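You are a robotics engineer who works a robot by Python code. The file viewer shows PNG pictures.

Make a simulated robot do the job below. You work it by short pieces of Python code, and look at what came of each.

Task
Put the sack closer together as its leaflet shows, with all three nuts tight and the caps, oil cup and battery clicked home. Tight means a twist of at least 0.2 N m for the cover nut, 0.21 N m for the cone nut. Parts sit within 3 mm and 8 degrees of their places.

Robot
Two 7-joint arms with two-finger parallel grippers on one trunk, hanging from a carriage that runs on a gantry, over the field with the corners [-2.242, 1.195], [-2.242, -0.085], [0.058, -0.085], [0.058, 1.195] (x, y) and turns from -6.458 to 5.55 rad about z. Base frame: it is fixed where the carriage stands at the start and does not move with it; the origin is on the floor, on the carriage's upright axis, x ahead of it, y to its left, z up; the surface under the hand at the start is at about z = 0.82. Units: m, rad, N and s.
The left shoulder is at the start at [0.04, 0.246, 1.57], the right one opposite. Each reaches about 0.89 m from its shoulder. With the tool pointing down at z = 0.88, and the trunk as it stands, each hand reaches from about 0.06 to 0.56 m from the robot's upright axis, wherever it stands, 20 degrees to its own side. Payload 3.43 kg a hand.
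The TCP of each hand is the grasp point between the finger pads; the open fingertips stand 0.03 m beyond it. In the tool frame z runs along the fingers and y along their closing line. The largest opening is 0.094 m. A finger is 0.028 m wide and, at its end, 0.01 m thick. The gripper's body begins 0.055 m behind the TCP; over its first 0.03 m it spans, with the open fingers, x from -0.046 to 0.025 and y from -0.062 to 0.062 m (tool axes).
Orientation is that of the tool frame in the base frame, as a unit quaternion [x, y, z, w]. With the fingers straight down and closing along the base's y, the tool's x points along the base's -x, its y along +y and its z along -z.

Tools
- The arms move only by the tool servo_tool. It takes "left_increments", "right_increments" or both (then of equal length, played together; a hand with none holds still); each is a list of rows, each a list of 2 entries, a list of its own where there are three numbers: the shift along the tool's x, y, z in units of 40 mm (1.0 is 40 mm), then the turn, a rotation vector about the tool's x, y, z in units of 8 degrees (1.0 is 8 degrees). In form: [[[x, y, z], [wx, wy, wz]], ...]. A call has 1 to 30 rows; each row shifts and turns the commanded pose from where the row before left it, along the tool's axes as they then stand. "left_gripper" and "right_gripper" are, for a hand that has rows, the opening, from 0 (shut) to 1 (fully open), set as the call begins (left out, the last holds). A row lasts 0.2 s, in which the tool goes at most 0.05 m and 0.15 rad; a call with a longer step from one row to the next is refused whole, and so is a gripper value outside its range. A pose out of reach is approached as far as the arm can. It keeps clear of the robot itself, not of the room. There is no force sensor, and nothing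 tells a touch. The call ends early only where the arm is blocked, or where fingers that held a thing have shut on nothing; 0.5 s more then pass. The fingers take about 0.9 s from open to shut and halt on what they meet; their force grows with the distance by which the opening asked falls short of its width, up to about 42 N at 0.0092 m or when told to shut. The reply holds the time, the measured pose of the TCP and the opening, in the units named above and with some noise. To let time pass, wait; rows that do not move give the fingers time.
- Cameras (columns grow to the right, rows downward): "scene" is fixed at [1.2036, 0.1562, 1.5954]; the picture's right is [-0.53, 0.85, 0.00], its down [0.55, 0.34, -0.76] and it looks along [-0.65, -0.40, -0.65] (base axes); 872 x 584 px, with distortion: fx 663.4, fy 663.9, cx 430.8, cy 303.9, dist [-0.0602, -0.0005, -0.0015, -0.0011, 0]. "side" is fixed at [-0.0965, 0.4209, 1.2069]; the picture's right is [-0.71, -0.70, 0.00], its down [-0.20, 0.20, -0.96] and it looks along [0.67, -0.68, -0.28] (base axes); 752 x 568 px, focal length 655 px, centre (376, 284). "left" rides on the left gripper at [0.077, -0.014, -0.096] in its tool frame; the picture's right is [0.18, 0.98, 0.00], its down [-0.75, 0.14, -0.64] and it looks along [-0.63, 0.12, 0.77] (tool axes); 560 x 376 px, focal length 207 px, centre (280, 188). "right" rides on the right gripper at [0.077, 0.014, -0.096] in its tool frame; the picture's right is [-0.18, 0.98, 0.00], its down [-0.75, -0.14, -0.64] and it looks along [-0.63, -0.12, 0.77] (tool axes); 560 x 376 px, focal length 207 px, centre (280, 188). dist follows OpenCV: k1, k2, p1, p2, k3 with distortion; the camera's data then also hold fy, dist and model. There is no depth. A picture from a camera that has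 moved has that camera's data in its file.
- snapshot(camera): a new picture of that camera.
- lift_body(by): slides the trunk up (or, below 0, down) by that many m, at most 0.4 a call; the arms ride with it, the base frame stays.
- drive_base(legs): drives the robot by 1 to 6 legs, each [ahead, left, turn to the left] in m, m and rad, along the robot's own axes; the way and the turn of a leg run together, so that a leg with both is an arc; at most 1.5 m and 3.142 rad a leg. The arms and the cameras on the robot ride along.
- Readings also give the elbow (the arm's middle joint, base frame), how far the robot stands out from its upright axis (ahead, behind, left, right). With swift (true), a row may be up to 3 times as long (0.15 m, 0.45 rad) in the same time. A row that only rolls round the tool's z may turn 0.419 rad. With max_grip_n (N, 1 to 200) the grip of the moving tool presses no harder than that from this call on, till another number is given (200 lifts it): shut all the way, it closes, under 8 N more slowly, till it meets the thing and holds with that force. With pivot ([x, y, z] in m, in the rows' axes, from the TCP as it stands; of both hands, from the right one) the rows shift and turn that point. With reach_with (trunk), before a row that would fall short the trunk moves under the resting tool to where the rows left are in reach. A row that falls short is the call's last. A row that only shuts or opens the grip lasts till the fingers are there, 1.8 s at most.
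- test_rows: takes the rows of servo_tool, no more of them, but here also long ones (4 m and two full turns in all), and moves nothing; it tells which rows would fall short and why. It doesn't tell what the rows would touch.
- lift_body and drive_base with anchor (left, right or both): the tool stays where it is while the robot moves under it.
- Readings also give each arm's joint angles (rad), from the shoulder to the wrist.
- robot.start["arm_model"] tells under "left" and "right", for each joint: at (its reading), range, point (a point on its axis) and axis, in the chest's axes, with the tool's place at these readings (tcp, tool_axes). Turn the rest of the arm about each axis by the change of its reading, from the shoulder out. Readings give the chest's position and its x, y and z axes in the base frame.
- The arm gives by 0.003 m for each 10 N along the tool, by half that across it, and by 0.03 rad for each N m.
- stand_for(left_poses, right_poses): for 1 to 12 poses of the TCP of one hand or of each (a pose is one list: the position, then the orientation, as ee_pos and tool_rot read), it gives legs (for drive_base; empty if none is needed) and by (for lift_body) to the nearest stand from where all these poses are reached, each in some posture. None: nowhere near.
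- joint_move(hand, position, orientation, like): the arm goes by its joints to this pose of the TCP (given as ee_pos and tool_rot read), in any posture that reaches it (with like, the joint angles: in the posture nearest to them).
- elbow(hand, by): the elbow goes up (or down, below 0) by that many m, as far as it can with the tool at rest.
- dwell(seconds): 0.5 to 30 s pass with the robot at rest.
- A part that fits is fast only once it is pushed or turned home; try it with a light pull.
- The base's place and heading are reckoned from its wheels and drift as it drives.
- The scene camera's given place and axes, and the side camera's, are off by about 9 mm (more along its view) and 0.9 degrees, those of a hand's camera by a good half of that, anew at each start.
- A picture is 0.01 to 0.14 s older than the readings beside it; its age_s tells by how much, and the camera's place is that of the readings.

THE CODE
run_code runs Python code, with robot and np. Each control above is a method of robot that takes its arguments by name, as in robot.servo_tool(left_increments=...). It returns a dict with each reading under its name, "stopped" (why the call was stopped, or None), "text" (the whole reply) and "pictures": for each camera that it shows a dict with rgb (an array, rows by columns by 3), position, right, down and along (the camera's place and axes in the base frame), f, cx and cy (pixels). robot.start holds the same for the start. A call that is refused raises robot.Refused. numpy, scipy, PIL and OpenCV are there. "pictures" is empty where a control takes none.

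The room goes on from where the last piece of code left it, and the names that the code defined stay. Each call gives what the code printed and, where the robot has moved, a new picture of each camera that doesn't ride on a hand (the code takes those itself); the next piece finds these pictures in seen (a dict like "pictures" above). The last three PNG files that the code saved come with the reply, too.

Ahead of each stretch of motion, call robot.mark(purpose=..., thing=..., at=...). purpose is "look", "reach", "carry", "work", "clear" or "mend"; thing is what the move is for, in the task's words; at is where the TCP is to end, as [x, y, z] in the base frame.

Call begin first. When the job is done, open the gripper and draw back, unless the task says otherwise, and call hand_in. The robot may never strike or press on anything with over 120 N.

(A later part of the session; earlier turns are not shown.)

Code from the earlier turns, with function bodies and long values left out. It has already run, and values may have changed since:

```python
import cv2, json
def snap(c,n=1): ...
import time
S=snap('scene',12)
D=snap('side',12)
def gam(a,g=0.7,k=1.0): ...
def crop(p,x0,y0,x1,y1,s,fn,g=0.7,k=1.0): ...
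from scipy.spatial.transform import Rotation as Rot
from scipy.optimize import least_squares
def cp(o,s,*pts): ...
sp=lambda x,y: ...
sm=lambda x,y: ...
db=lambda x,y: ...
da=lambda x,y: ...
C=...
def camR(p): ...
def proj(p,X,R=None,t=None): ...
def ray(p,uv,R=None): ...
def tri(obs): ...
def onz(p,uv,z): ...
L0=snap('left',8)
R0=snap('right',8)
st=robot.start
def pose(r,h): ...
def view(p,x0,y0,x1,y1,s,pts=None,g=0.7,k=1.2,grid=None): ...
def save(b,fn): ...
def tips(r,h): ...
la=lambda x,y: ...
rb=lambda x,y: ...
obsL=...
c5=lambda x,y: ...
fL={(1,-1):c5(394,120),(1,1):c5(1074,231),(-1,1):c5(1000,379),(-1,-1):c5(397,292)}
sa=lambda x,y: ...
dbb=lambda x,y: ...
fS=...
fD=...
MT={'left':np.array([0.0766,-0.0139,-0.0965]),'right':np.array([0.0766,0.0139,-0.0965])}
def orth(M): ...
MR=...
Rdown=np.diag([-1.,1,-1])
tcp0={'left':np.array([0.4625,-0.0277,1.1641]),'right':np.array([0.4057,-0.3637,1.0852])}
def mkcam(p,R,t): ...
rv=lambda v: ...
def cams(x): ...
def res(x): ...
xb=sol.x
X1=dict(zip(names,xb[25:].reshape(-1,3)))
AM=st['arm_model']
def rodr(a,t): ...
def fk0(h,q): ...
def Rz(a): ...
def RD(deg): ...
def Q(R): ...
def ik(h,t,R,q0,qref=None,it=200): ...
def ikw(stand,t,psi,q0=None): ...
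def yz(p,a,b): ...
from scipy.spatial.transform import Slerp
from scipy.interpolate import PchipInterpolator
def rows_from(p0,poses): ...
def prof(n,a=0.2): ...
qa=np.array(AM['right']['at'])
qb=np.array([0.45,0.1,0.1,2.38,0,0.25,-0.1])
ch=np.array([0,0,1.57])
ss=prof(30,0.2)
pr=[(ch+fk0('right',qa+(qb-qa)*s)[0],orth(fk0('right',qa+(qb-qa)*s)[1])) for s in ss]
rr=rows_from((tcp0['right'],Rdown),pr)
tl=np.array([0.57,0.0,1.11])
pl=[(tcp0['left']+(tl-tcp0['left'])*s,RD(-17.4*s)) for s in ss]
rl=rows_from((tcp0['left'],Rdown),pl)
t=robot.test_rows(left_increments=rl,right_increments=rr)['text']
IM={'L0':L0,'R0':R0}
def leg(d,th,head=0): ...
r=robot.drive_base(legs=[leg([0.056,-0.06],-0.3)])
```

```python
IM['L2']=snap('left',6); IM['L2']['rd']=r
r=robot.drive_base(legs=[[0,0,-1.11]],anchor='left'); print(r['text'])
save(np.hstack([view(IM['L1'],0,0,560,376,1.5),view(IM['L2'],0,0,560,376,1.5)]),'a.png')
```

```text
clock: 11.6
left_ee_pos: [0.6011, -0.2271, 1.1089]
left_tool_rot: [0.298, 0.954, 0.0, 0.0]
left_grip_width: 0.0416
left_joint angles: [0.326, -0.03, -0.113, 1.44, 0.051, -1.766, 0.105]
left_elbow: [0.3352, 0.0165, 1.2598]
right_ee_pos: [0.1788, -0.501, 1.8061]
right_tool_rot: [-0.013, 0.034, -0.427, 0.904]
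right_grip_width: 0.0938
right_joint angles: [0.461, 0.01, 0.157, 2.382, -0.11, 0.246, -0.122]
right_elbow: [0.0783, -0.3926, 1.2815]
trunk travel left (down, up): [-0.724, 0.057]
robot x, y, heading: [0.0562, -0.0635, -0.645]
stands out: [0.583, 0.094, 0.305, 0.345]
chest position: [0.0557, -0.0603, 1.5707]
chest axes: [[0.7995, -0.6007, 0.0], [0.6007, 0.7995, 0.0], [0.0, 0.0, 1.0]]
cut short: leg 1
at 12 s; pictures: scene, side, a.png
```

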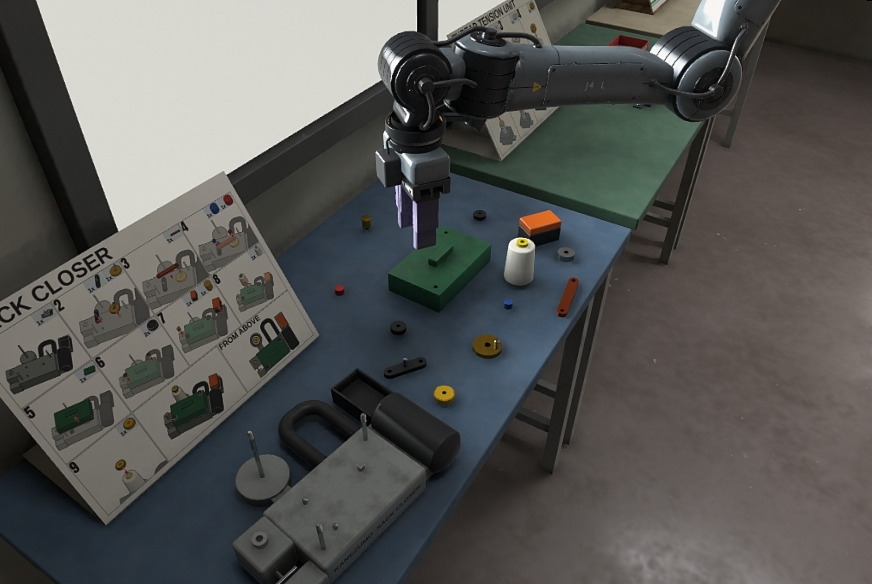

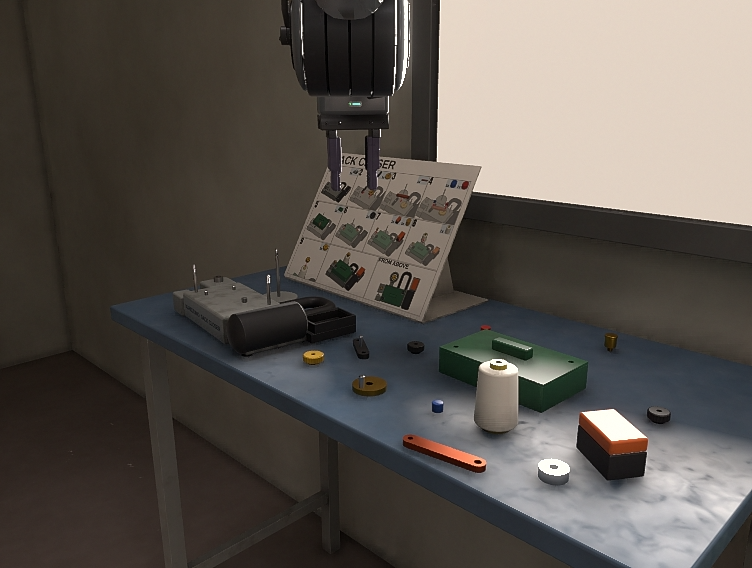

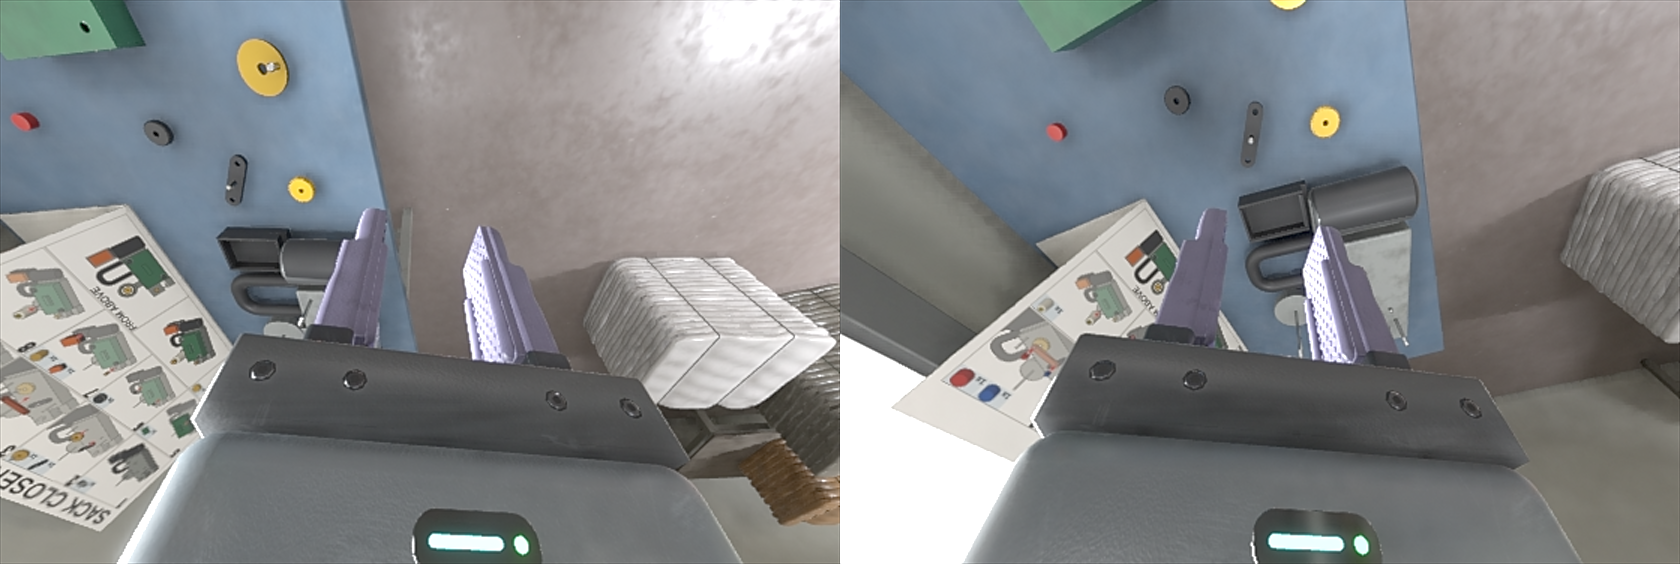

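```python
print(r['stopped'])
p=snap('right'); print(p['position'],p['along'],p['right']); save(view(p,0,0,560,376,2),'a.png')
S1=snap('scene',4);D1=snap('side',4)
save(view(S1,200,0,500,260,4,k=2),'b.png'); save(view(D1,400,120,752,380,4,k=2),'c.png')
```

```text
None
[ 0.2319 -0.552   1.7046] [-0.4357  0.4074  0.8025] [ 0.6407  0.7667 -0.0413]
at 12 s; pictures: a.png, b.png, c.png
```

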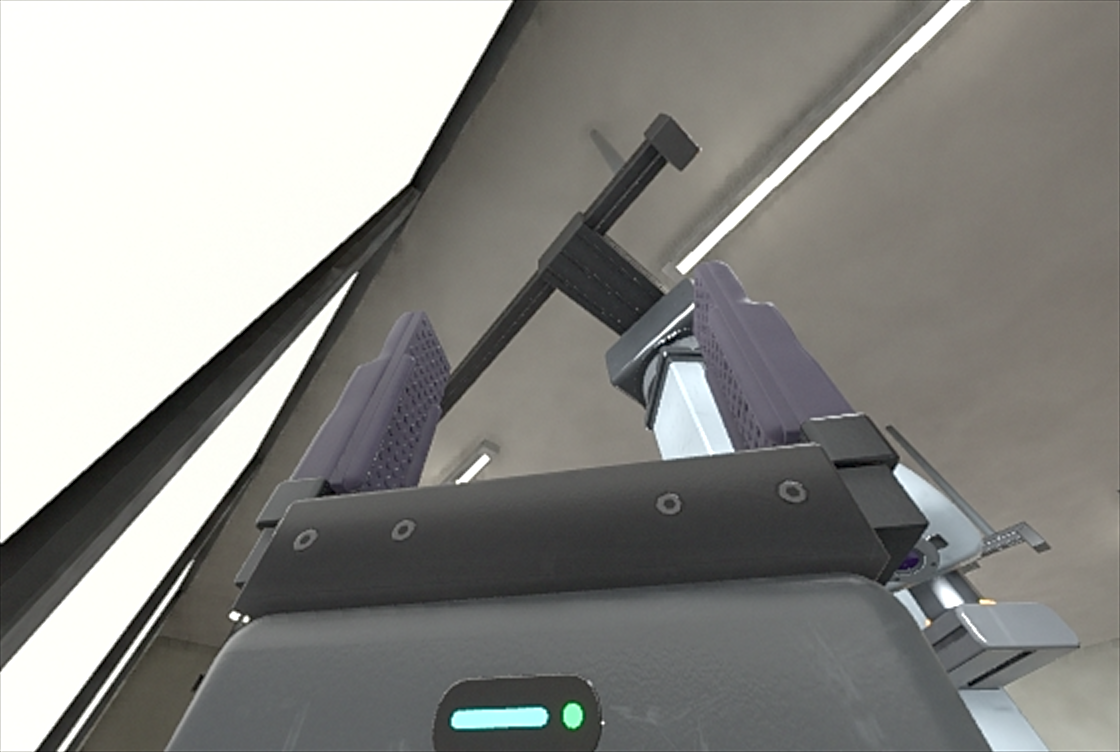

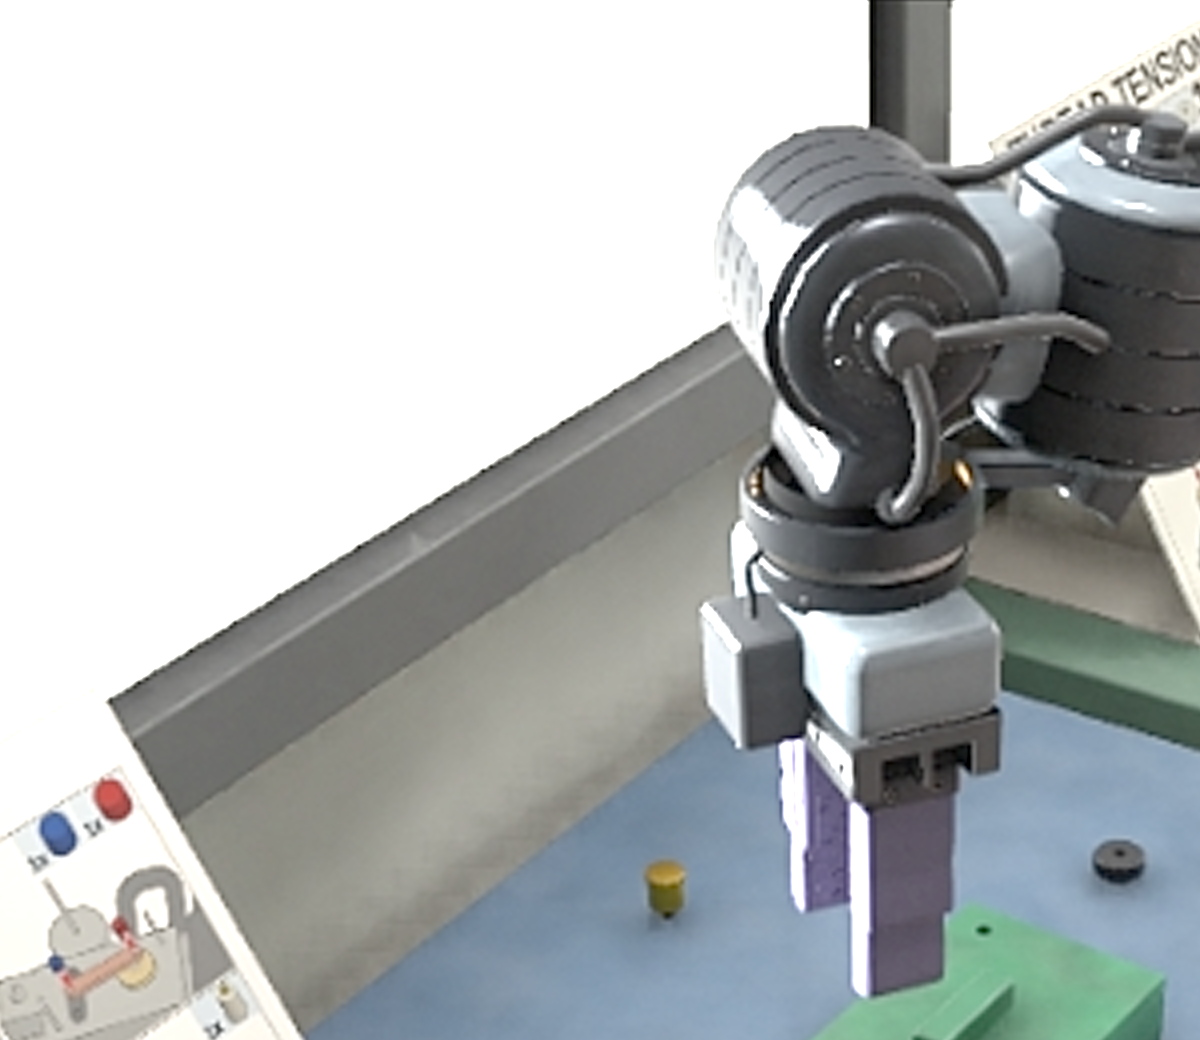

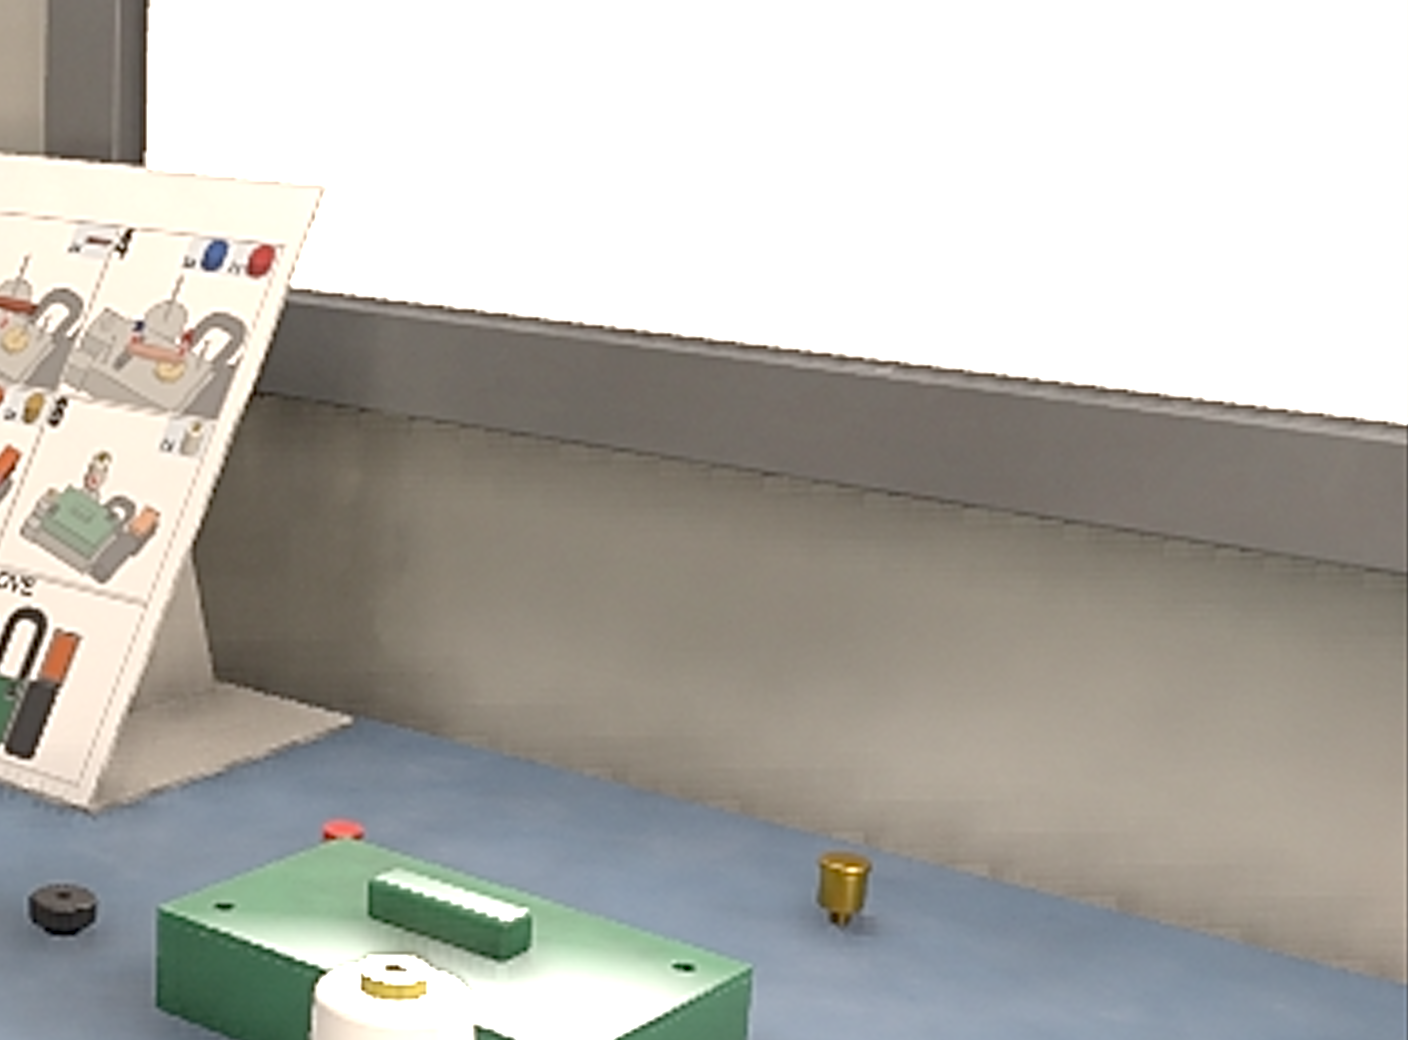

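```python
IM['L3']=snap('left',6); IM['L3']['rd']=r
robot.mark(purpose='reach',thing='black lever (step 2)',at=[0.601,-0.227,0.93])
r=robot.lift_body(by=-0.18); print(r['text'])
IM['L4']=snap('left',8); IM['L4']['rd']=r
save(view(IM['L4'],0,0,560,280,3),'a.png')
```

```text
clock: 14.4
left_ee_pos: [0.6014, -0.2274, 0.9301]
left_tool_rot: [0.298, 0.954, 0.0, 0.0]
left_grip_width: 0.0416
left_joint angles: [0.326, -0.031, -0.113, 1.438, 0.051, -1.766, 0.105]
left_elbow: [0.3383, 0.0203, 1.082]
right_ee_pos: [0.1801, -0.5013, 1.6256]
right_tool_rot: [-0.013, 0.034, -0.427, 0.904]
right_grip_width: 0.0938
right_joint angles: [0.459, 0.01, 0.159, 2.382, -0.112, 0.244, -0.122]
right_elbow: [0.0772, -0.3942, 1.0998]
trunk travel left (down, up): [-0.544, 0.237]
robot x, y, heading: [0.0562, -0.0635, -0.645]
stands out: [0.583, 0.094, 0.305, 0.345]
chest position: [0.0565, -0.0607, 1.391]
chest axes: [[0.7994, -0.6008, -0.0001], [0.6008, 0.7994, 0.0], [0.0001, -0.0001, 1.0]]
at 14 s; pictures: scene, side, a.png
```

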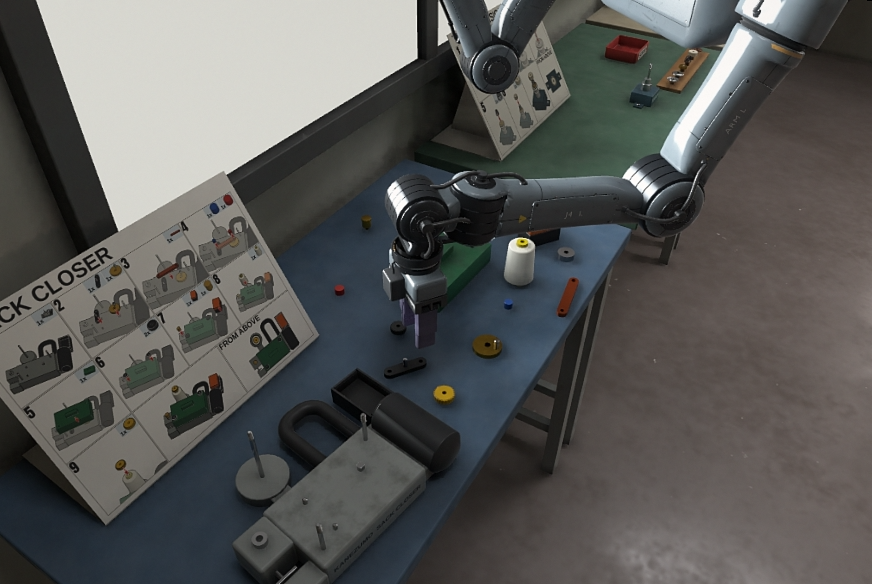

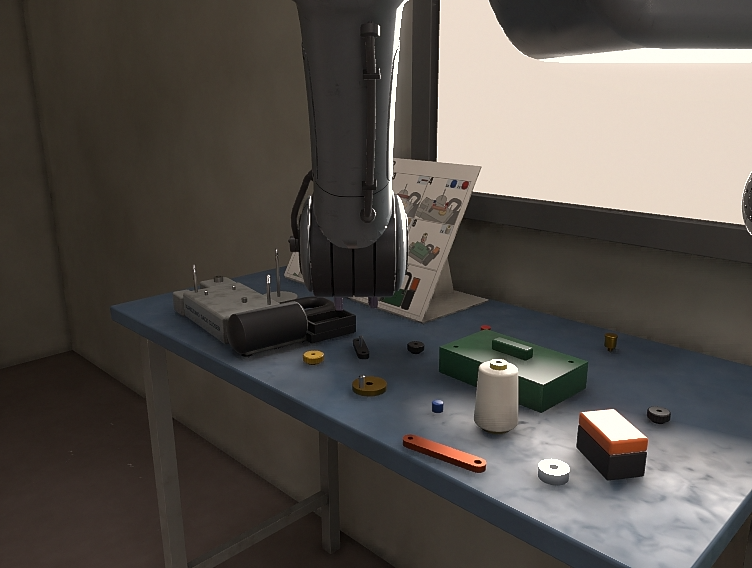

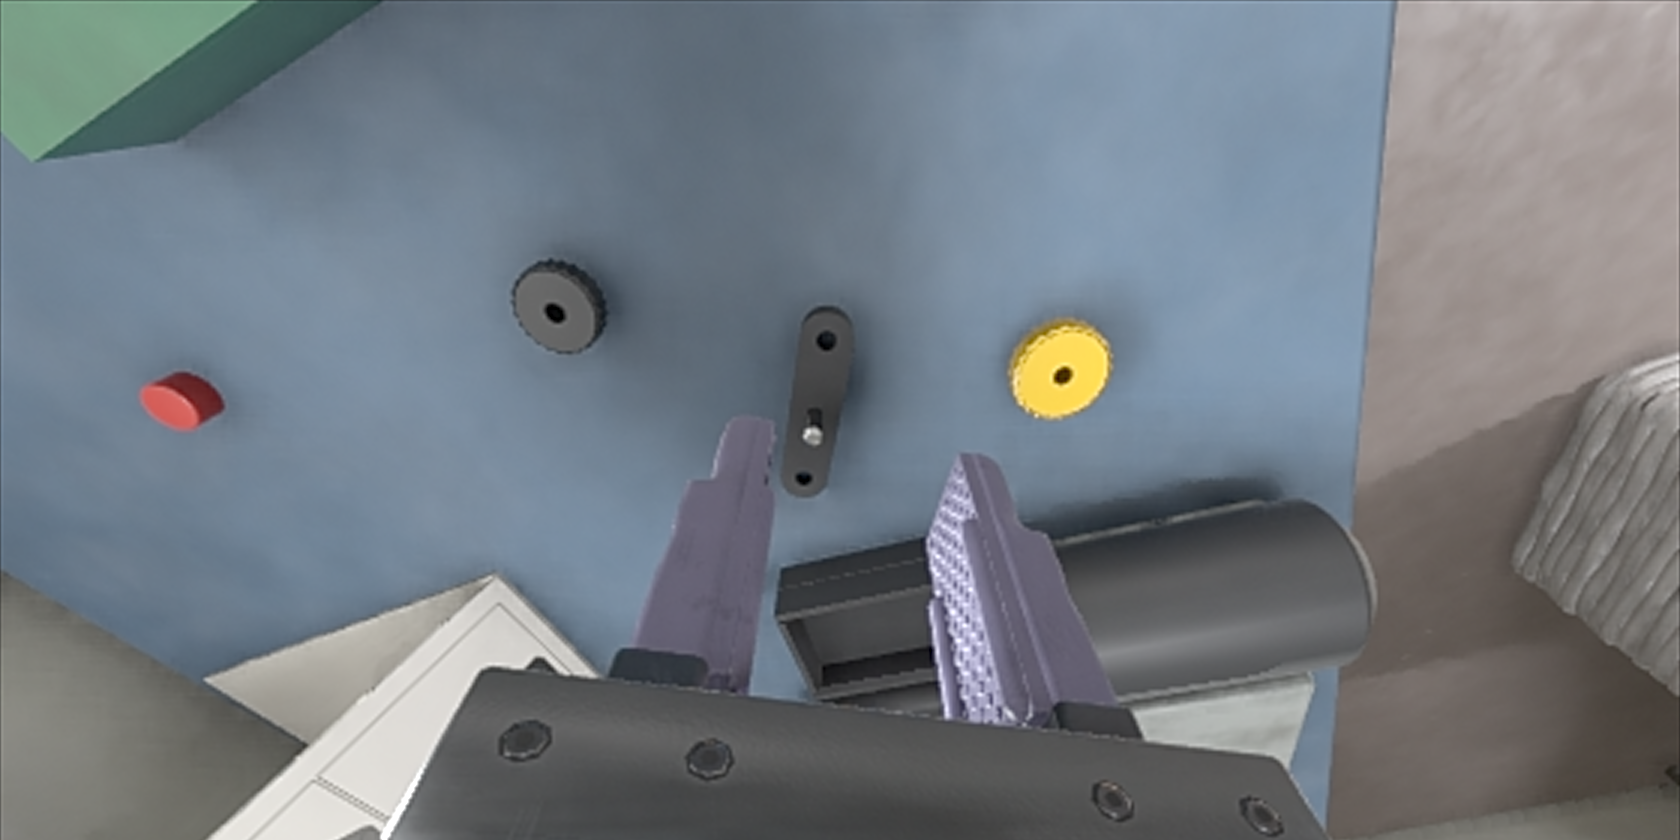

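```python
from scipy.ndimage import map_coordinates
def fkw(r,h='left'):
    Rc=orth(np.array(r['chest axes']).T); t,R,_,_=fk0(h,r[h+'_joint angles']); return np.array(r['chest position'])+Rc@t,orth(Rc@R)
def campose(p,h='left'):
    R=camR(p)@MR[h].T; return p['position']-R@MT[h],R
IM['L0']['rd']=st
lg=lambda R:Rot.from_matrix(R).as_rotvec()
for k in ['L0','L1','L2','L3','L4']:
    p=IM[k]; a=pose(p['rd'],'left'); b=campose(p); c=fkw(p['rd'])
    print(k,a[0],(b[0]-a[0])*1e3,(c[0]-a[0])*1e3,lg(b[1]@a[1].T)*1e3,lg(c[1]@a[1].T)*1e3)
def best(r,p=None):
    ps=[pose(r,'left'),fkw(r)]+([campose(p)] if p is not None else [])
    w=np.array([1,0.7,1][:len(ps)]); w=w/w.sum()
    return sum(a*q[0] for a,q in zip(w,ps)),orth(sum(a*q[1] for a,q in zip(w,ps)))
CAL=xb[:24].copy()
for k in ['L0','L1','L2','L3','L4']: IM[k]['pose']=best(IM[k]['rd'],IM[k]); IM[k]['d']=np.zeros(6)
def tp(p,d=None):
    d=p['d'] if d is None else d
    return p['pose'][0]+d[:3],rv(d[3:])@p['pose'][1]
def hc(p,cal=None,d=None):
    cal=CAL if cal is None else cal; t,R=tp(p,d)
    return mkcam(p,R@rv(cal[15:18])@MR['left'],t+R@(MT['left']+cal[12:15]))
def sc(p,cal=None):
    cal=CAL if cal is None else cal
    return mkcam(p,rv(cal[3:6])@camR(S),S['position']+cal[0:3])
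def dc(p,cal=None):
    cal=CAL if cal is None else cal
    return mkcam(p,rv(cal[9:12])@camR(D),D['position']+cal[6:9])
def samp(c,X,order=3):
    uv=proj(c,X.reshape(-1,3)).astype(np.float32)-0.5
    m=uv.reshape(X.shape[:-1]+(2,))
    return cv2.remap(c['avg'].astype(np.float32),m[...,0],m[...,1],cv2.INTER_CUBIC)
def rect(c,X,half=0.02,n=400,g=0.7,k=1.2,Rp=np.eye(3)):
    u=(np.arange(n)+.5)/n*2*half-half; gx,gy=np.meshgrid(u,-u)
    return np.ascontiguousarray(gam(samp(c,np.array(X)+np.stack([gx,gy,0*gx],-1)@Rp.T),g,k))
def fitcirc(c,X,r0,w=0.0015,arc=(0,360),pol=0,fixr=False,it=3):
    X=np.array(X,float); r=r0
    for _ in range(it):
        th=np.radians(np.linspace(arc[0],arc[1],72,endpoint=False)); rr_=np.linspace(max(r-w,1e-4),r+w,61)
        dirs=np.stack([np.cos(th),np.sin(th),0*th],1)
        v=samp(c,X+dirs[:,None,:]*rr_[None,:,None]); g=np.gradient(v,axis=1)
        g=np.linalg.norm(g,axis=2) if pol==0 else pol*g.mean(2)
        g=np.maximum(g-0.6*g.max(1,keepdims=True),0)+1e-9
        re=(g*rr_).sum(1)/g.sum(1); P_=dirs[:,:2]*re[:,None]
        s=least_squares(lambda x:(np.linalg.norm(P_*1e3-x[:2],axis=1)-(r0*1e3 if fixr else x[2])),[0,0,r*1e3],loss='cauchy',f_scale=0.15)
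        X[:2]+=s.x[:2]/1e3; r=r0 if fixr else s.x[2]/1e3
    return X,r,float(np.median(np.abs(s.fun)))
def patch(c,X,half,circs=(),n=300,label='',**kw):
    b=rect(c,X,half,n,**kw)
    for Y,r in circs:
        q=np.array([(Y[0]-X[0]),-(Y[1]-X[1])])/half*n/2+n/2-.5
        cv2.circle(b,(int(q[0]*16),int(q[1]*16)),int(r/half*n/2*16),(255,0,0),1,cv2.LINE_AA,4)
    cv2.putText(b,label,(3,14),0,0.5,(0,255,0),1); return b
def tile(bs,nc=5):
    bs=list(bs)
    while len(bs)%nc: bs.append(np.zeros_like(bs[0]))
    return np.vstack([np.hstack(bs[i:i+nc]) for i in range(0,len(bs),nc)])
XW={k:v.copy() for k,v in X1.items()}
todo={'L0':['nutA','covh_near','crank','rockA'],'L1':['nutA','covh_near','rockA','rockB','ynut'],'L2':['nutA','rockA','rockB','ynut'],'L3':['nutA','rockA','rockB','ynut'],'L4':['nutA','rockA','rockB','ynut']}
bs=[];tmp={}
for i,ks in todo.items():
    c=hc(IM[i])
    for k in ks:
        Y,rad,e=fitcirc(c,XW[k],0.0033 if k!='crank' else .005,w=0.003,pol=1,it=4); print(i,k,Y,round(rad*1e3,2),round(e,2)); tmp[i,k]=proj(c,Y)
        bs.append(patch(c,XW[k],0.016,[(Y,rad)],n=260,label=i+k))
save(tile(bs,6),'a.png')
```

```text
L0 [ 0.4633 -0.0272  1.164 ] [-0.933  -0.2799  0.4852] [-0.2567  0.1287  0.155 ] [ 0.0004 -0.7467  0.3533] [-2.4992 -0.8228 -0.6426]
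L1 [ 0.5703 -0.0002  1.111 ] [-1.4386 -0.4404 -1.4217] [ 0.2776  1.0561 -0.7981] [-0.4916 -0.4245  2.4438] [-1.2982 -1.6603  3.8467]
L2 [ 0.6025 -0.2256  1.1091] [-3.474  -1.3173 -0.2734] [-1.6727 -1.1376  0.4906] [-0.6775  0.8429  0.4834] [ 0.744  -0.3681  0.0466]
L3 [ 0.6011 -0.2271  1.1089] [ 0.4408 -0.3973 -0.3359] [-0.1511 -0.4396  0.9419] [-1.8611  1.3549 -0.6438] [-2.4803  0.3361 -0.4197]
L4 [ 0.6014 -0.2274  0.9301] [-0.1546 -0.0183  0.0816] [-0.3018 -0.8336 -0.6915] [-2.874   0.1599 -0.9747] [-1.7785  2.4439 -0.8625]
L0 nutA [ 0.5465 -0.3005  0.8337] 2.69 0.1
L0 covh_near [ 0.4548 -0.2837  0.8593] 3.45 0.11
L0 crank [ 0.5035 -0.1569  0.8284] 4.75 0.08
L0 rockA [ 0.5903 -0.2295  0.8281] 2.52 0.23
L1 nutA [ 0.5458 -0.3014  0.8337] 2.81 0.1
L1 covh_near [ 0.4543 -0.2846  0.8593] 3.52 0.13
L1 rockA [ 0.5898 -0.2302  0.8281] 2.9 0.15
L1 rockB [ 0.6332 -0.2606  0.8279] 2.9 0.2
L1 ynut [ 0.6303 -0.164   0.8333] 2.77 0.1
L2 nutA [ 0.5453 -0.3035  0.8337] 2.92 0.15
L2 rockA [ 0.5895 -0.2325  0.8281] 3.15 0.06
L2 rockB [ 0.6324 -0.2619  0.8279] 3.6 0.24
L2 ynut [ 0.6297 -0.1662  0.8333] 2.89 0.06
L3 nutA [ 0.5463 -0.3028  0.8337] 2.95 0.06
L3 rockA [ 0.5901 -0.2318  0.8281] 3.0 0.07
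L3 rockB [ 0.6337 -0.2611  0.8279] 2.98 0.15
L3 ynut [ 0.6304 -0.1656  0.8333] 2.8 0.11
L4 nutA [ 0.5462 -0.3021  0.8337] 3.02 0.06
L4 rockA [ 0.5895 -0.2316  0.8281] 3.21 0.07
L4 rockB [ 0.6327 -0.2613  0.8279] 2.98 0.11
L4 ynut [ 0.6295 -0.1658  0.8333] 3.02 0.05
at 14 s; pictures: a.png
```

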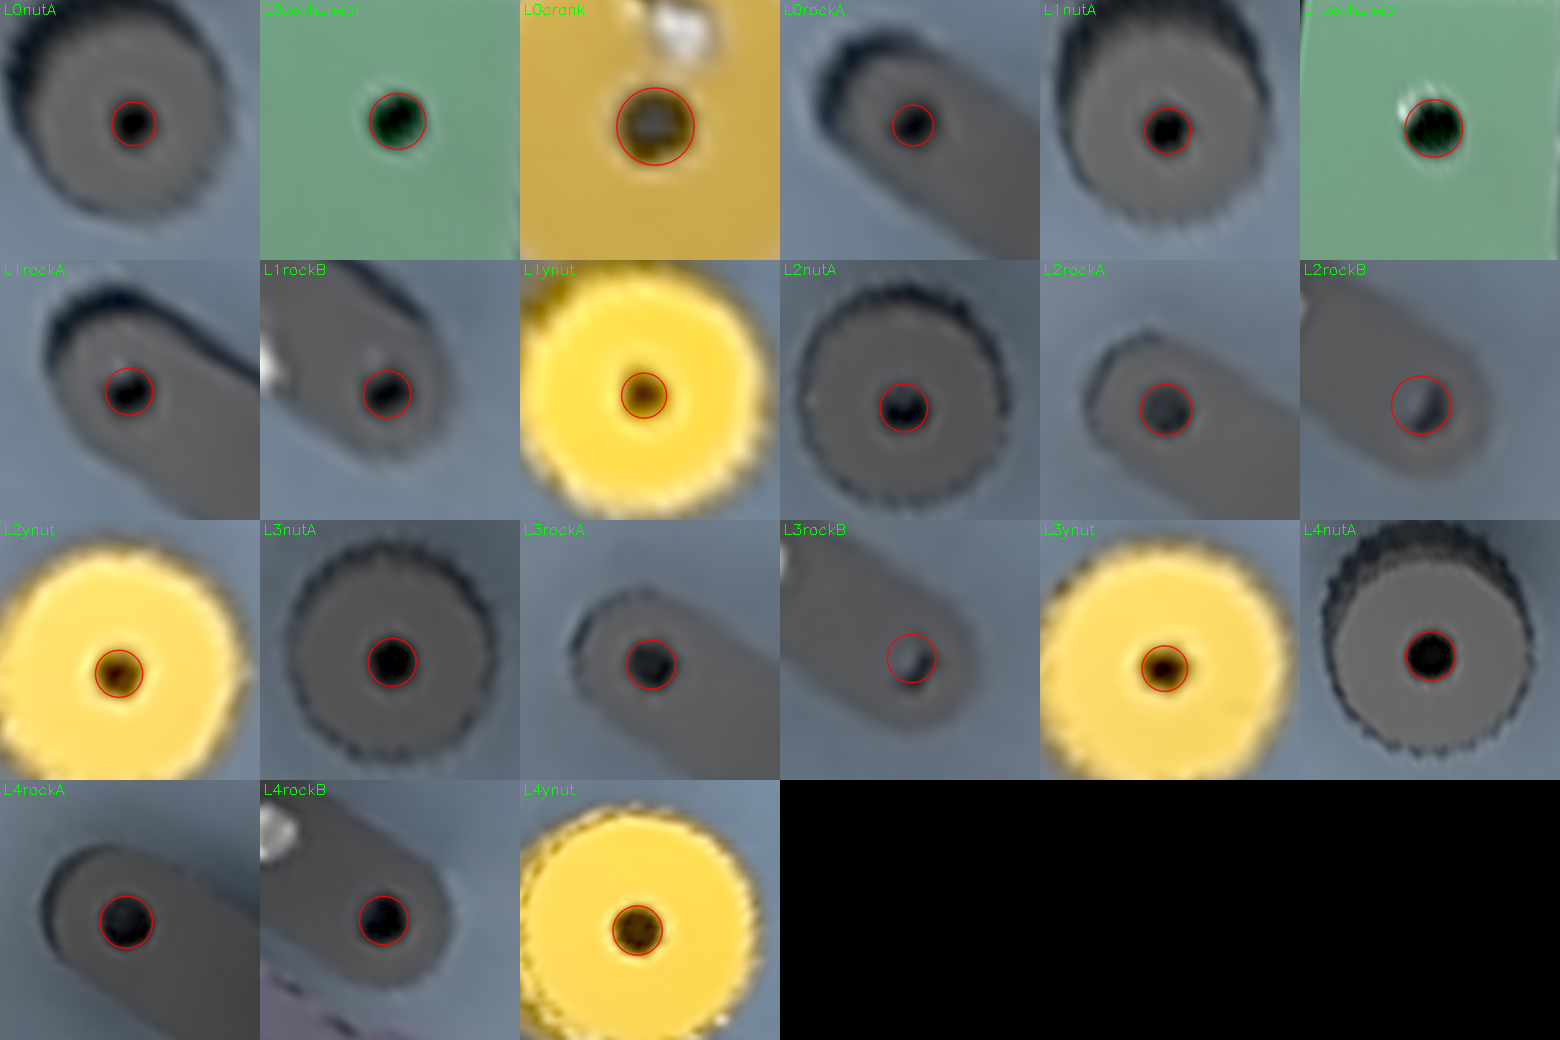

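```python
IM['S']=S; IM['D']=D
OB={}   # (image, point) -> (uv, sigma)
for k,(a,b) in C.items(): OB['S',k]=(a,.3); OB['D',k]=(b,.3)
for k,uv in obsL.items(): OB['L0',k]=(uv,.35)
for (i,k),uv in tmp.items(): OB[i,k]=(uv,.15 if not(k=='rockB' and i in('L2','L3')) else .5)
for k,uv in dict(cov4=(34,161),bay1=(773,613),rockpin=(812.5,434),red=(172,405)).items(): OB['L4',k]=(np.array(uv)/3,.5)
EQ=[['cov1','cov2','cov3','cov4','covh_far','covh_near'],['nutA','nutB'],['stud1','stud2'],['stud1b','stud2b'],['linkA','linkB'],['rockA','rockB'],['bat1','bat2','bat3','bat4'],['pin1','pin2']]
VERT=[(a,a+'b') for a in['stud1','stud2','spin','cov2','cov3']]
EXTRA=[]
from scipy.sparse import lil_matrix
def ba(verbose=True):
    global CAL
    pn=sorted({k for _,k in OB}); pi={k:j for j,k in enumerate(pn)}
    im=sorted({i for i,_ in OB}); hi=[i for i in im if i[0]=='L']
    G={i:([pi[k] for (j,k) in OB if j==i],np.array([v[0] for (j,k),v in OB.items() if j==i]),np.array([v[1] for (j,k),v in OB.items() if j==i])) for i in im}
    n1=25+6*len(hi)
    def f(x,rep=False):
        cal=x[:24];fw=x[24];dd=dict(zip(hi,x[25:n1].reshape(-1,6)));XX=x[n1:].reshape(-1,3);o=[]
        for i in im:
            c=hc(IM[i],cal,dd[i]) if i[0]=='L' else sc(S,cal) if i[0]=='S' else dc(D,cal)
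            e=(proj(c,XX[G[i][0]])-G[i][1])/G[i][2][:,None]; o.append(e.ravel())
            if rep:
                for j,ee,sg in zip(G[i][0],e,G[i][2]):
                    if np.linalg.norm(ee)>2.8: print('  big',i,pn[j],ee*sg)
        l=mkcam(L0,rv(cal[15:18])@MR['left'],MT['left']+cal[12:15])
        o.append(((proj(l,np.array([[sx*fw,sy*.0469,.03] for sx,sy in fL]))-np.array(list(fL.values())))/.5).ravel())
        for c,ff in((sc(S,cal),fS),(dc(D,cal),fD)):
            o.append(((proj(c,np.array([tcp0[h]+Rdown@[sx*fw,sy*.0469,.03] for h,sx,sy,_,uv in ff]))-np.array([a[4] for a in ff]))/.8).ravel())
        o.append(cal/np.repeat([.008,.012,.008,.012,.004,.007,.004,.007],3)); o.append([(fw-.0137)/.0005])
        o.append((x[25:n1].reshape(-1,6)/np.repeat([.0004,.0008],3)).ravel())
        for g in EQ:
            z=XX[[pi[k] for k in g if k in pi],2]
            if len(z)>1:o.append((z-z.mean())/.0001)
        for a,b in VERT:
            if a in pi and b in pi:o.append((XX[pi[a]]-XX[pi[b]])[:2]/.0001)
        if EXTRA:
            X=dict(zip(pn,XX))
            for e in EXTRA:o.append(np.atleast_1d(e(X,l)))
        return np.concatenate(o)
    x=np.r_[CAL,.0138,np.concatenate([IM[i]['d'] for i in hi]),np.concatenate([XW[k] for k in pn])]
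    for it in range(4):
        r0=f(x); J=np.array([(f(x+1e-6*e)-r0)/1e-6 for e in np.eye(len(x))]).T if it<2 else J
        for _ in range(3):
            r0=f(x); w=1/np.sqrt(1+(r0/2)**2); Hh=J.T@(J*w[:,None]); x=x-np.linalg.solve(Hh,J.T@(w*r0))
    CAL=x[:24].copy()
    for i,d in zip(hi,x[25:n1].reshape(-1,6)): IM[i]['d']=d.copy()
    for k,v in zip(pn,x[n1:].reshape(-1,3)): XW[k]=v.copy()
    r0=f(x,verbose); sd=np.sqrt(np.diag(np.linalg.inv(Hh)))
    if verbose: print('rms',np.sqrt(np.mean(r0**2)),'handcal',CAL[12:18]*1e3,'sd',sd[12:18]*1e3)
t=time.time();ba();print(time.time()-t)
for k in['rockA','rockB','rockpin','pin1','pin2','shaft','stud1b','cov2b','crank','linkA']:print(k,XW[k])
def yaw(R): return np.degrees(np.arctan2(-R[1,0],-R[0,0]))
def plan(p0,wps,v=0.2,w=0.6,a=0.25,nmin=2):
    T=np.array([p0[0]]+[np.array(q[0],float) for q in wps]); Rs=[p0[1]]+[q[1] for q in wps]
    ang=[np.linalg.norm(lg(Rs[i].T@Rs[i+1])) for i in range(len(wps))]
    dur=np.maximum(np.maximum(np.linalg.norm(np.diff(T,axis=0),axis=1)/v,np.array(ang)/w),1e-3); s=np.r_[0,np.cumsum(dur)]
    fT=PchipInterpolator(s,T); fR=Slerp(s,Rot.from_matrix(np.array(Rs)))
    u=np.linspace(0,s[-1],600); TT=fT(u); RR=fR(u)
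    dd=np.maximum(np.linalg.norm(np.diff(TT,axis=0),axis=1)/v,(RR[:-1].inv()*RR[1:]).magnitude()/w)+1e-9; L=np.r_[0,np.cumsum(dd)]
    n=max(nmin,int(np.ceil(L[-1]/0.2+1.5))); uu=np.clip(np.interp(prof(n,min(.5,1.5/n))*L[-1],L,u),0,s[-1])
    return [(fT(x),fR(x).as_matrix()) for x in uu]
CMD=best(r,IM['L4']); RD_=r
def go(wps,grip=None,force=None,v=0.2,w=0.6,test=False,right=None,show=True,**kw):
    global CMD,r
    ps=plan(CMD,wps,v,w,nmin=len(right) if right else 2); rows=rows_from(CMD,ps)
    args=dict(left_increments=rows)
    if right: args['right_increments']=right+[[[0,0,0],[0,0,0]]]*(len(rows)-len(right))
    if len(rows)>30: raise ValueError('too long %d'%len(rows))
    tt=robot.test_rows(**args)['text']
    if test: print(len(rows),tt); return 'every row' in tt
    if 'every row' not in tt and 'reach_with' not in kw: raise ValueError(tt)
    if grip is not None: args['left_gripper']=min(1,grip/0.094)
    if force is not None: args['max_grip_n']=force
    r=robot.servo_tool(**args,**kw); CMD=ps[-1]
    if show: rep()
    return r
def rep():
    b=best(r); print('t',r['clock'],'pos',b[0],'err mm',np.round((b[0]-CMD[0])*1e3,1),'mrad',np.round(lg(b[1]@CMD[1].T)*1e3,1),'yaw %.1f'%yaw(b[1]),'w',r['left_grip_width'],'q',r['left_joint angles'],'cz',r['chest position'][2],r['stopped'] or '')
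Rc=orth(np.array(r['chest axes']).T); cpos=np.array(r['chest position'])
qr=np.array([0.42,0.16,0.62,2.42,0,0.55,-0.5]); tr,Rr,pp,_=fk0('right',qr); print(tr,pp[3],pp[5],tr+Rr@[0.1,0,-.1],Rr)
pR=pose(r,'right'); rrows=rows_from(pR,plan(pR,[(cpos+Rc@tr,orth(Rc@Rr))]))
m=(XW['rockA']+XW['rockB'])/2; d=XW['rockB']-XW['rockA']; psi=np.degrees(np.arctan2(d[1],d[0])); print(m,psi,np.linalg.norm(d))
go([([m[0],m[1],0.875],RD(psi))],right=rrows,test=True)
```

```text
big D stud2 [-0.8442  0.121 ]
rms 0.6366030100910323 handcal [ 3.6128 -3.775  -1.5346  3.5612  3.5334  8.1608] sd [0.4158 0.3328 0.4293 1.4039 1.8855 1.6872]
0.18400812149047852
rockA [ 0.5898 -0.2316  0.8265]
rockB [ 0.6334 -0.2619  0.8265]
rockpin [ 0.6109 -0.2463  0.8425]
pin1 [ 0.9095 -0.1524  0.8752]
pin2 [ 0.9007 -0.2047  0.8752]
shaft [ 0.8247 -0.1757  0.8752]
stud1b [ 0.9375 -0.1487  0.8682]
cov2b [ 0.2941 -0.2603  0.8196]
crank [ 0.5026 -0.1583  0.8268]
linkA [ 0.2762 -0.1005  0.8268]
[ 0.2298 -0.4172  0.2248] [ 0.1984 -0.3181 -0.2924] [ 0.2824 -0.4285  0.0426] [ 0.2965 -0.5136  0.1457] [[ 0.3904  0.8782 -0.2763]
 [-0.9051  0.421   0.0591]
 [ 0.1682  0.2271  0.9592]]
[ 0.6116 -0.2468  0.8265] -34.77799682303683 0.05310612850115427
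10 every row is in reach
at 14 s; pictures: scene, side
```

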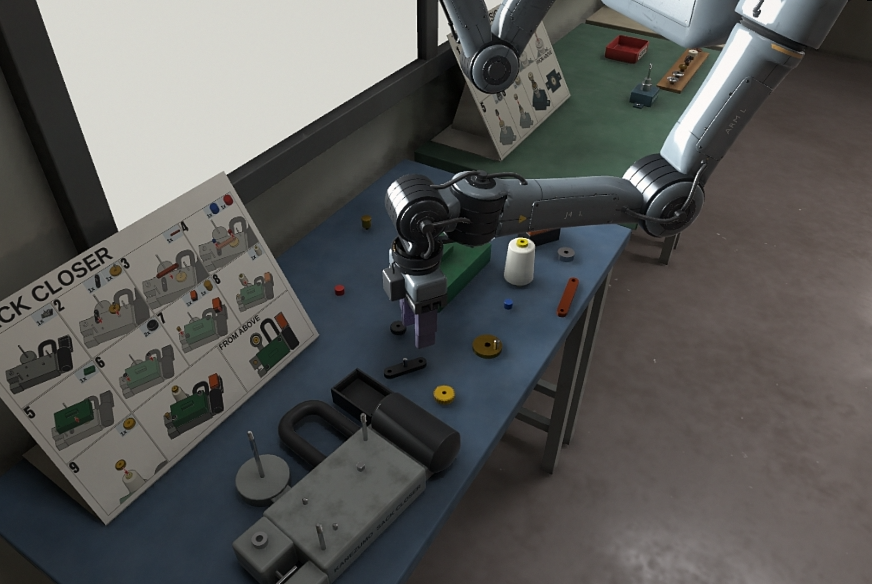

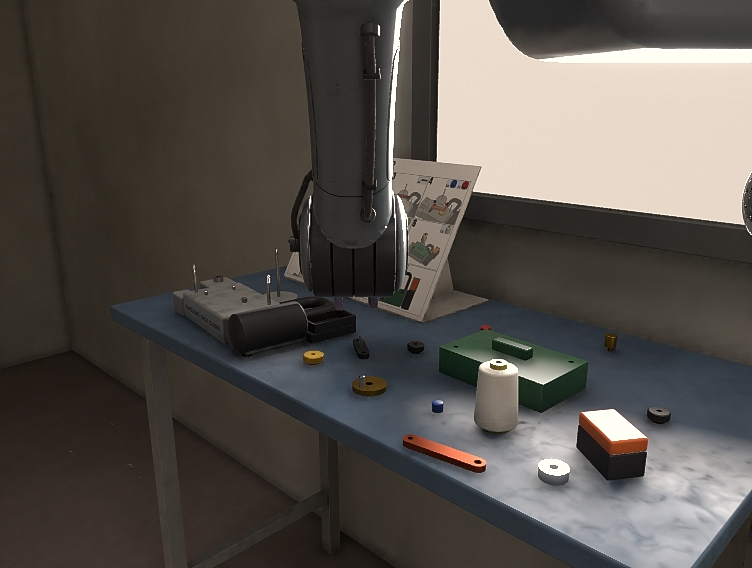

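```python
for qr in ([0.40,0.05,-0.35,2.42,0,0.5,0.0],[0.40,0.05,-0.35,2.42,0,0.5,0.5],[0.40,0.05,-0.35,2.42,0,0.5,-0.5]):
    tr,Rr,pp,_=fk0('right',qr); ex=[tr+Rr@a for a in([0.1,0.02,-.11],[0,.075,-.05],[0,-.075,-.05])]
    print(tr,pp[3],pp[5],[round(np.linalg.norm(e[:2]),3) for e in ex],np.linalg.norm(pp[5][:2])+.06)
```

```text
[ 0.2942 -0.1267  0.2066] [ 0.199  -0.2524 -0.3008] [ 0.33   -0.1502  0.0215] [np.float64(0.412), np.float64(0.288), np.float64(0.384)] 0.4225545112939773
[ 0.2943 -0.1267  0.2066] [ 0.199  -0.2524 -0.3008] [ 0.33   -0.1502  0.0215] [np.float64(0.373), np.float64(0.264), np.float64(0.401)] 0.4225545112939773
[ 0.2942 -0.1267  0.2066] [ 0.199  -0.2524 -0.3008] [ 0.33   -0.1502  0.0215] [np.float64(0.437), np.float64(0.323), np.float64(0.355)] 0.4225545112939773
at 14 s; pictures: none, as the robot has not moved
```

```python
tr,Rr,pp,_=fk0('right',[0.42,0.07,-0.3,2.40,0,0.5,0.0])
rrows=rows_from(pR,plan(pR,[(cpos+Rc@tr,orth(Rc@Rr))]))
robot.mark(purpose='reach',thing='black lever (step 2)',at=[float(m[0]),float(m[1]),0.851])
go([([m[0],m[1],0.868],RD(psi))],right=rrows)
def look(name,n=6):
    p=snap('left',n); p['rd']=r; p['pose']=best(r,p); p['d']=np.zeros(6); p['cmd']=CMD; IM[name]=p
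    print(name,'pose',p['pose'][0],'err mm',np.round((p['pose'][0]-CMD[0])*1e3,2),'mrad',np.round(lg(p['pose'][1]@CMD[1].T)*1e3,1)); return p
def holes(name,ks,rad=0.0032,w=0.002,add=True,sig=.15,half=0.016,pol=1):
    c=hc(IM[name]);bs=[]
    for k in ks:
        Y,rr_,e=fitcirc(c,XW[k],rad,w=w,pol=pol,it=4); print(name,k,Y,np.round((Y-XW[k])[:2]*1e3,2),'r',round(rr_*1e3,2),round(e,2))
        if add: OB[name,k]=(proj(c,Y),sig)
        bs.append(patch(c,XW[k],half,[(Y,rr_)],n=300,label=name+k))
    return bs
look('L5'); print(r['text'])
save(tile(holes('L5',['nutA','rockA','rockB','ynut']),4),'b.png')
save(view(IM['L5'],0,0,560,280,3),'a.png')
```

```text
t 16.2 pos [ 0.6105 -0.2469  0.8672] err mm [-1.1 -0.2 -0.8] mrad [-1.7  0.4  0.1] yaw -34.8 w 0.0416 q [0.386, -0.051, -0.115, 1.18, 0.052, -1.567, 0.112] cz 1.391 
L5 pose [ 0.6106 -0.2467  0.8673] err mm [-1.02  0.07 -0.73] mrad [-2.1  0.6 -0.1]
clock: 16.2
left_ee_pos: [0.6105, -0.2463, 0.867]
left_tool_rot: [0.299, 0.954, 0.0, 0.0]
left_grip_width: 0.0416
left_joint angles: [0.386, -0.051, -0.115, 1.18, 0.052, -1.567, 0.112]
left_elbow: [0.3502, 0.003, 1.0901]
right_ee_pos: [0.2156, -0.3546, 1.6018]
right_tool_rot: [-0.102, -0.053, -0.189, 0.975]
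right_grip_width: 0.0938
right_joint angles: [0.38, -0.091, -0.188, 2.403, -0.211, 0.492, -0.033]
right_elbow: [0.0848, -0.344, 1.0906]
left joints allow a turn about the tool's z of: [5.76, -3.142]
right joints allow a turn about the tool's z of: [1.571, -2.967]
trunk travel left (down, up): [-0.544, 0.237]
robot x, y, heading: [0.0562, -0.0635, -0.645]
stands out: [0.602, 0.094, 0.306, 0.308]
chest position: [0.0566, -0.0608, 1.391]
chest axes: [[0.7994, -0.6008, 0.0], [0.6008, 0.7994, 0.0], [0.0, 0.0, 1.0]]
L5 nutA [ 0.5462 -0.3027  0.8324] [0.75 0.24] r 3.15 0.04
L5 rockA [ 0.5903 -0.2317  0.8265] [ 0.53 -0.07] r 3.29 0.04
L5 rockB [ 0.6337 -0.2618  0.8265] [0.32 0.15] r 3.15 0.04
L5 ynut [ 0.6312 -0.1653  0.8315] [ 0.45 -0.39] r 3.17 0.05
at 16 s; pictures: scene, side, b.png, a.png
```

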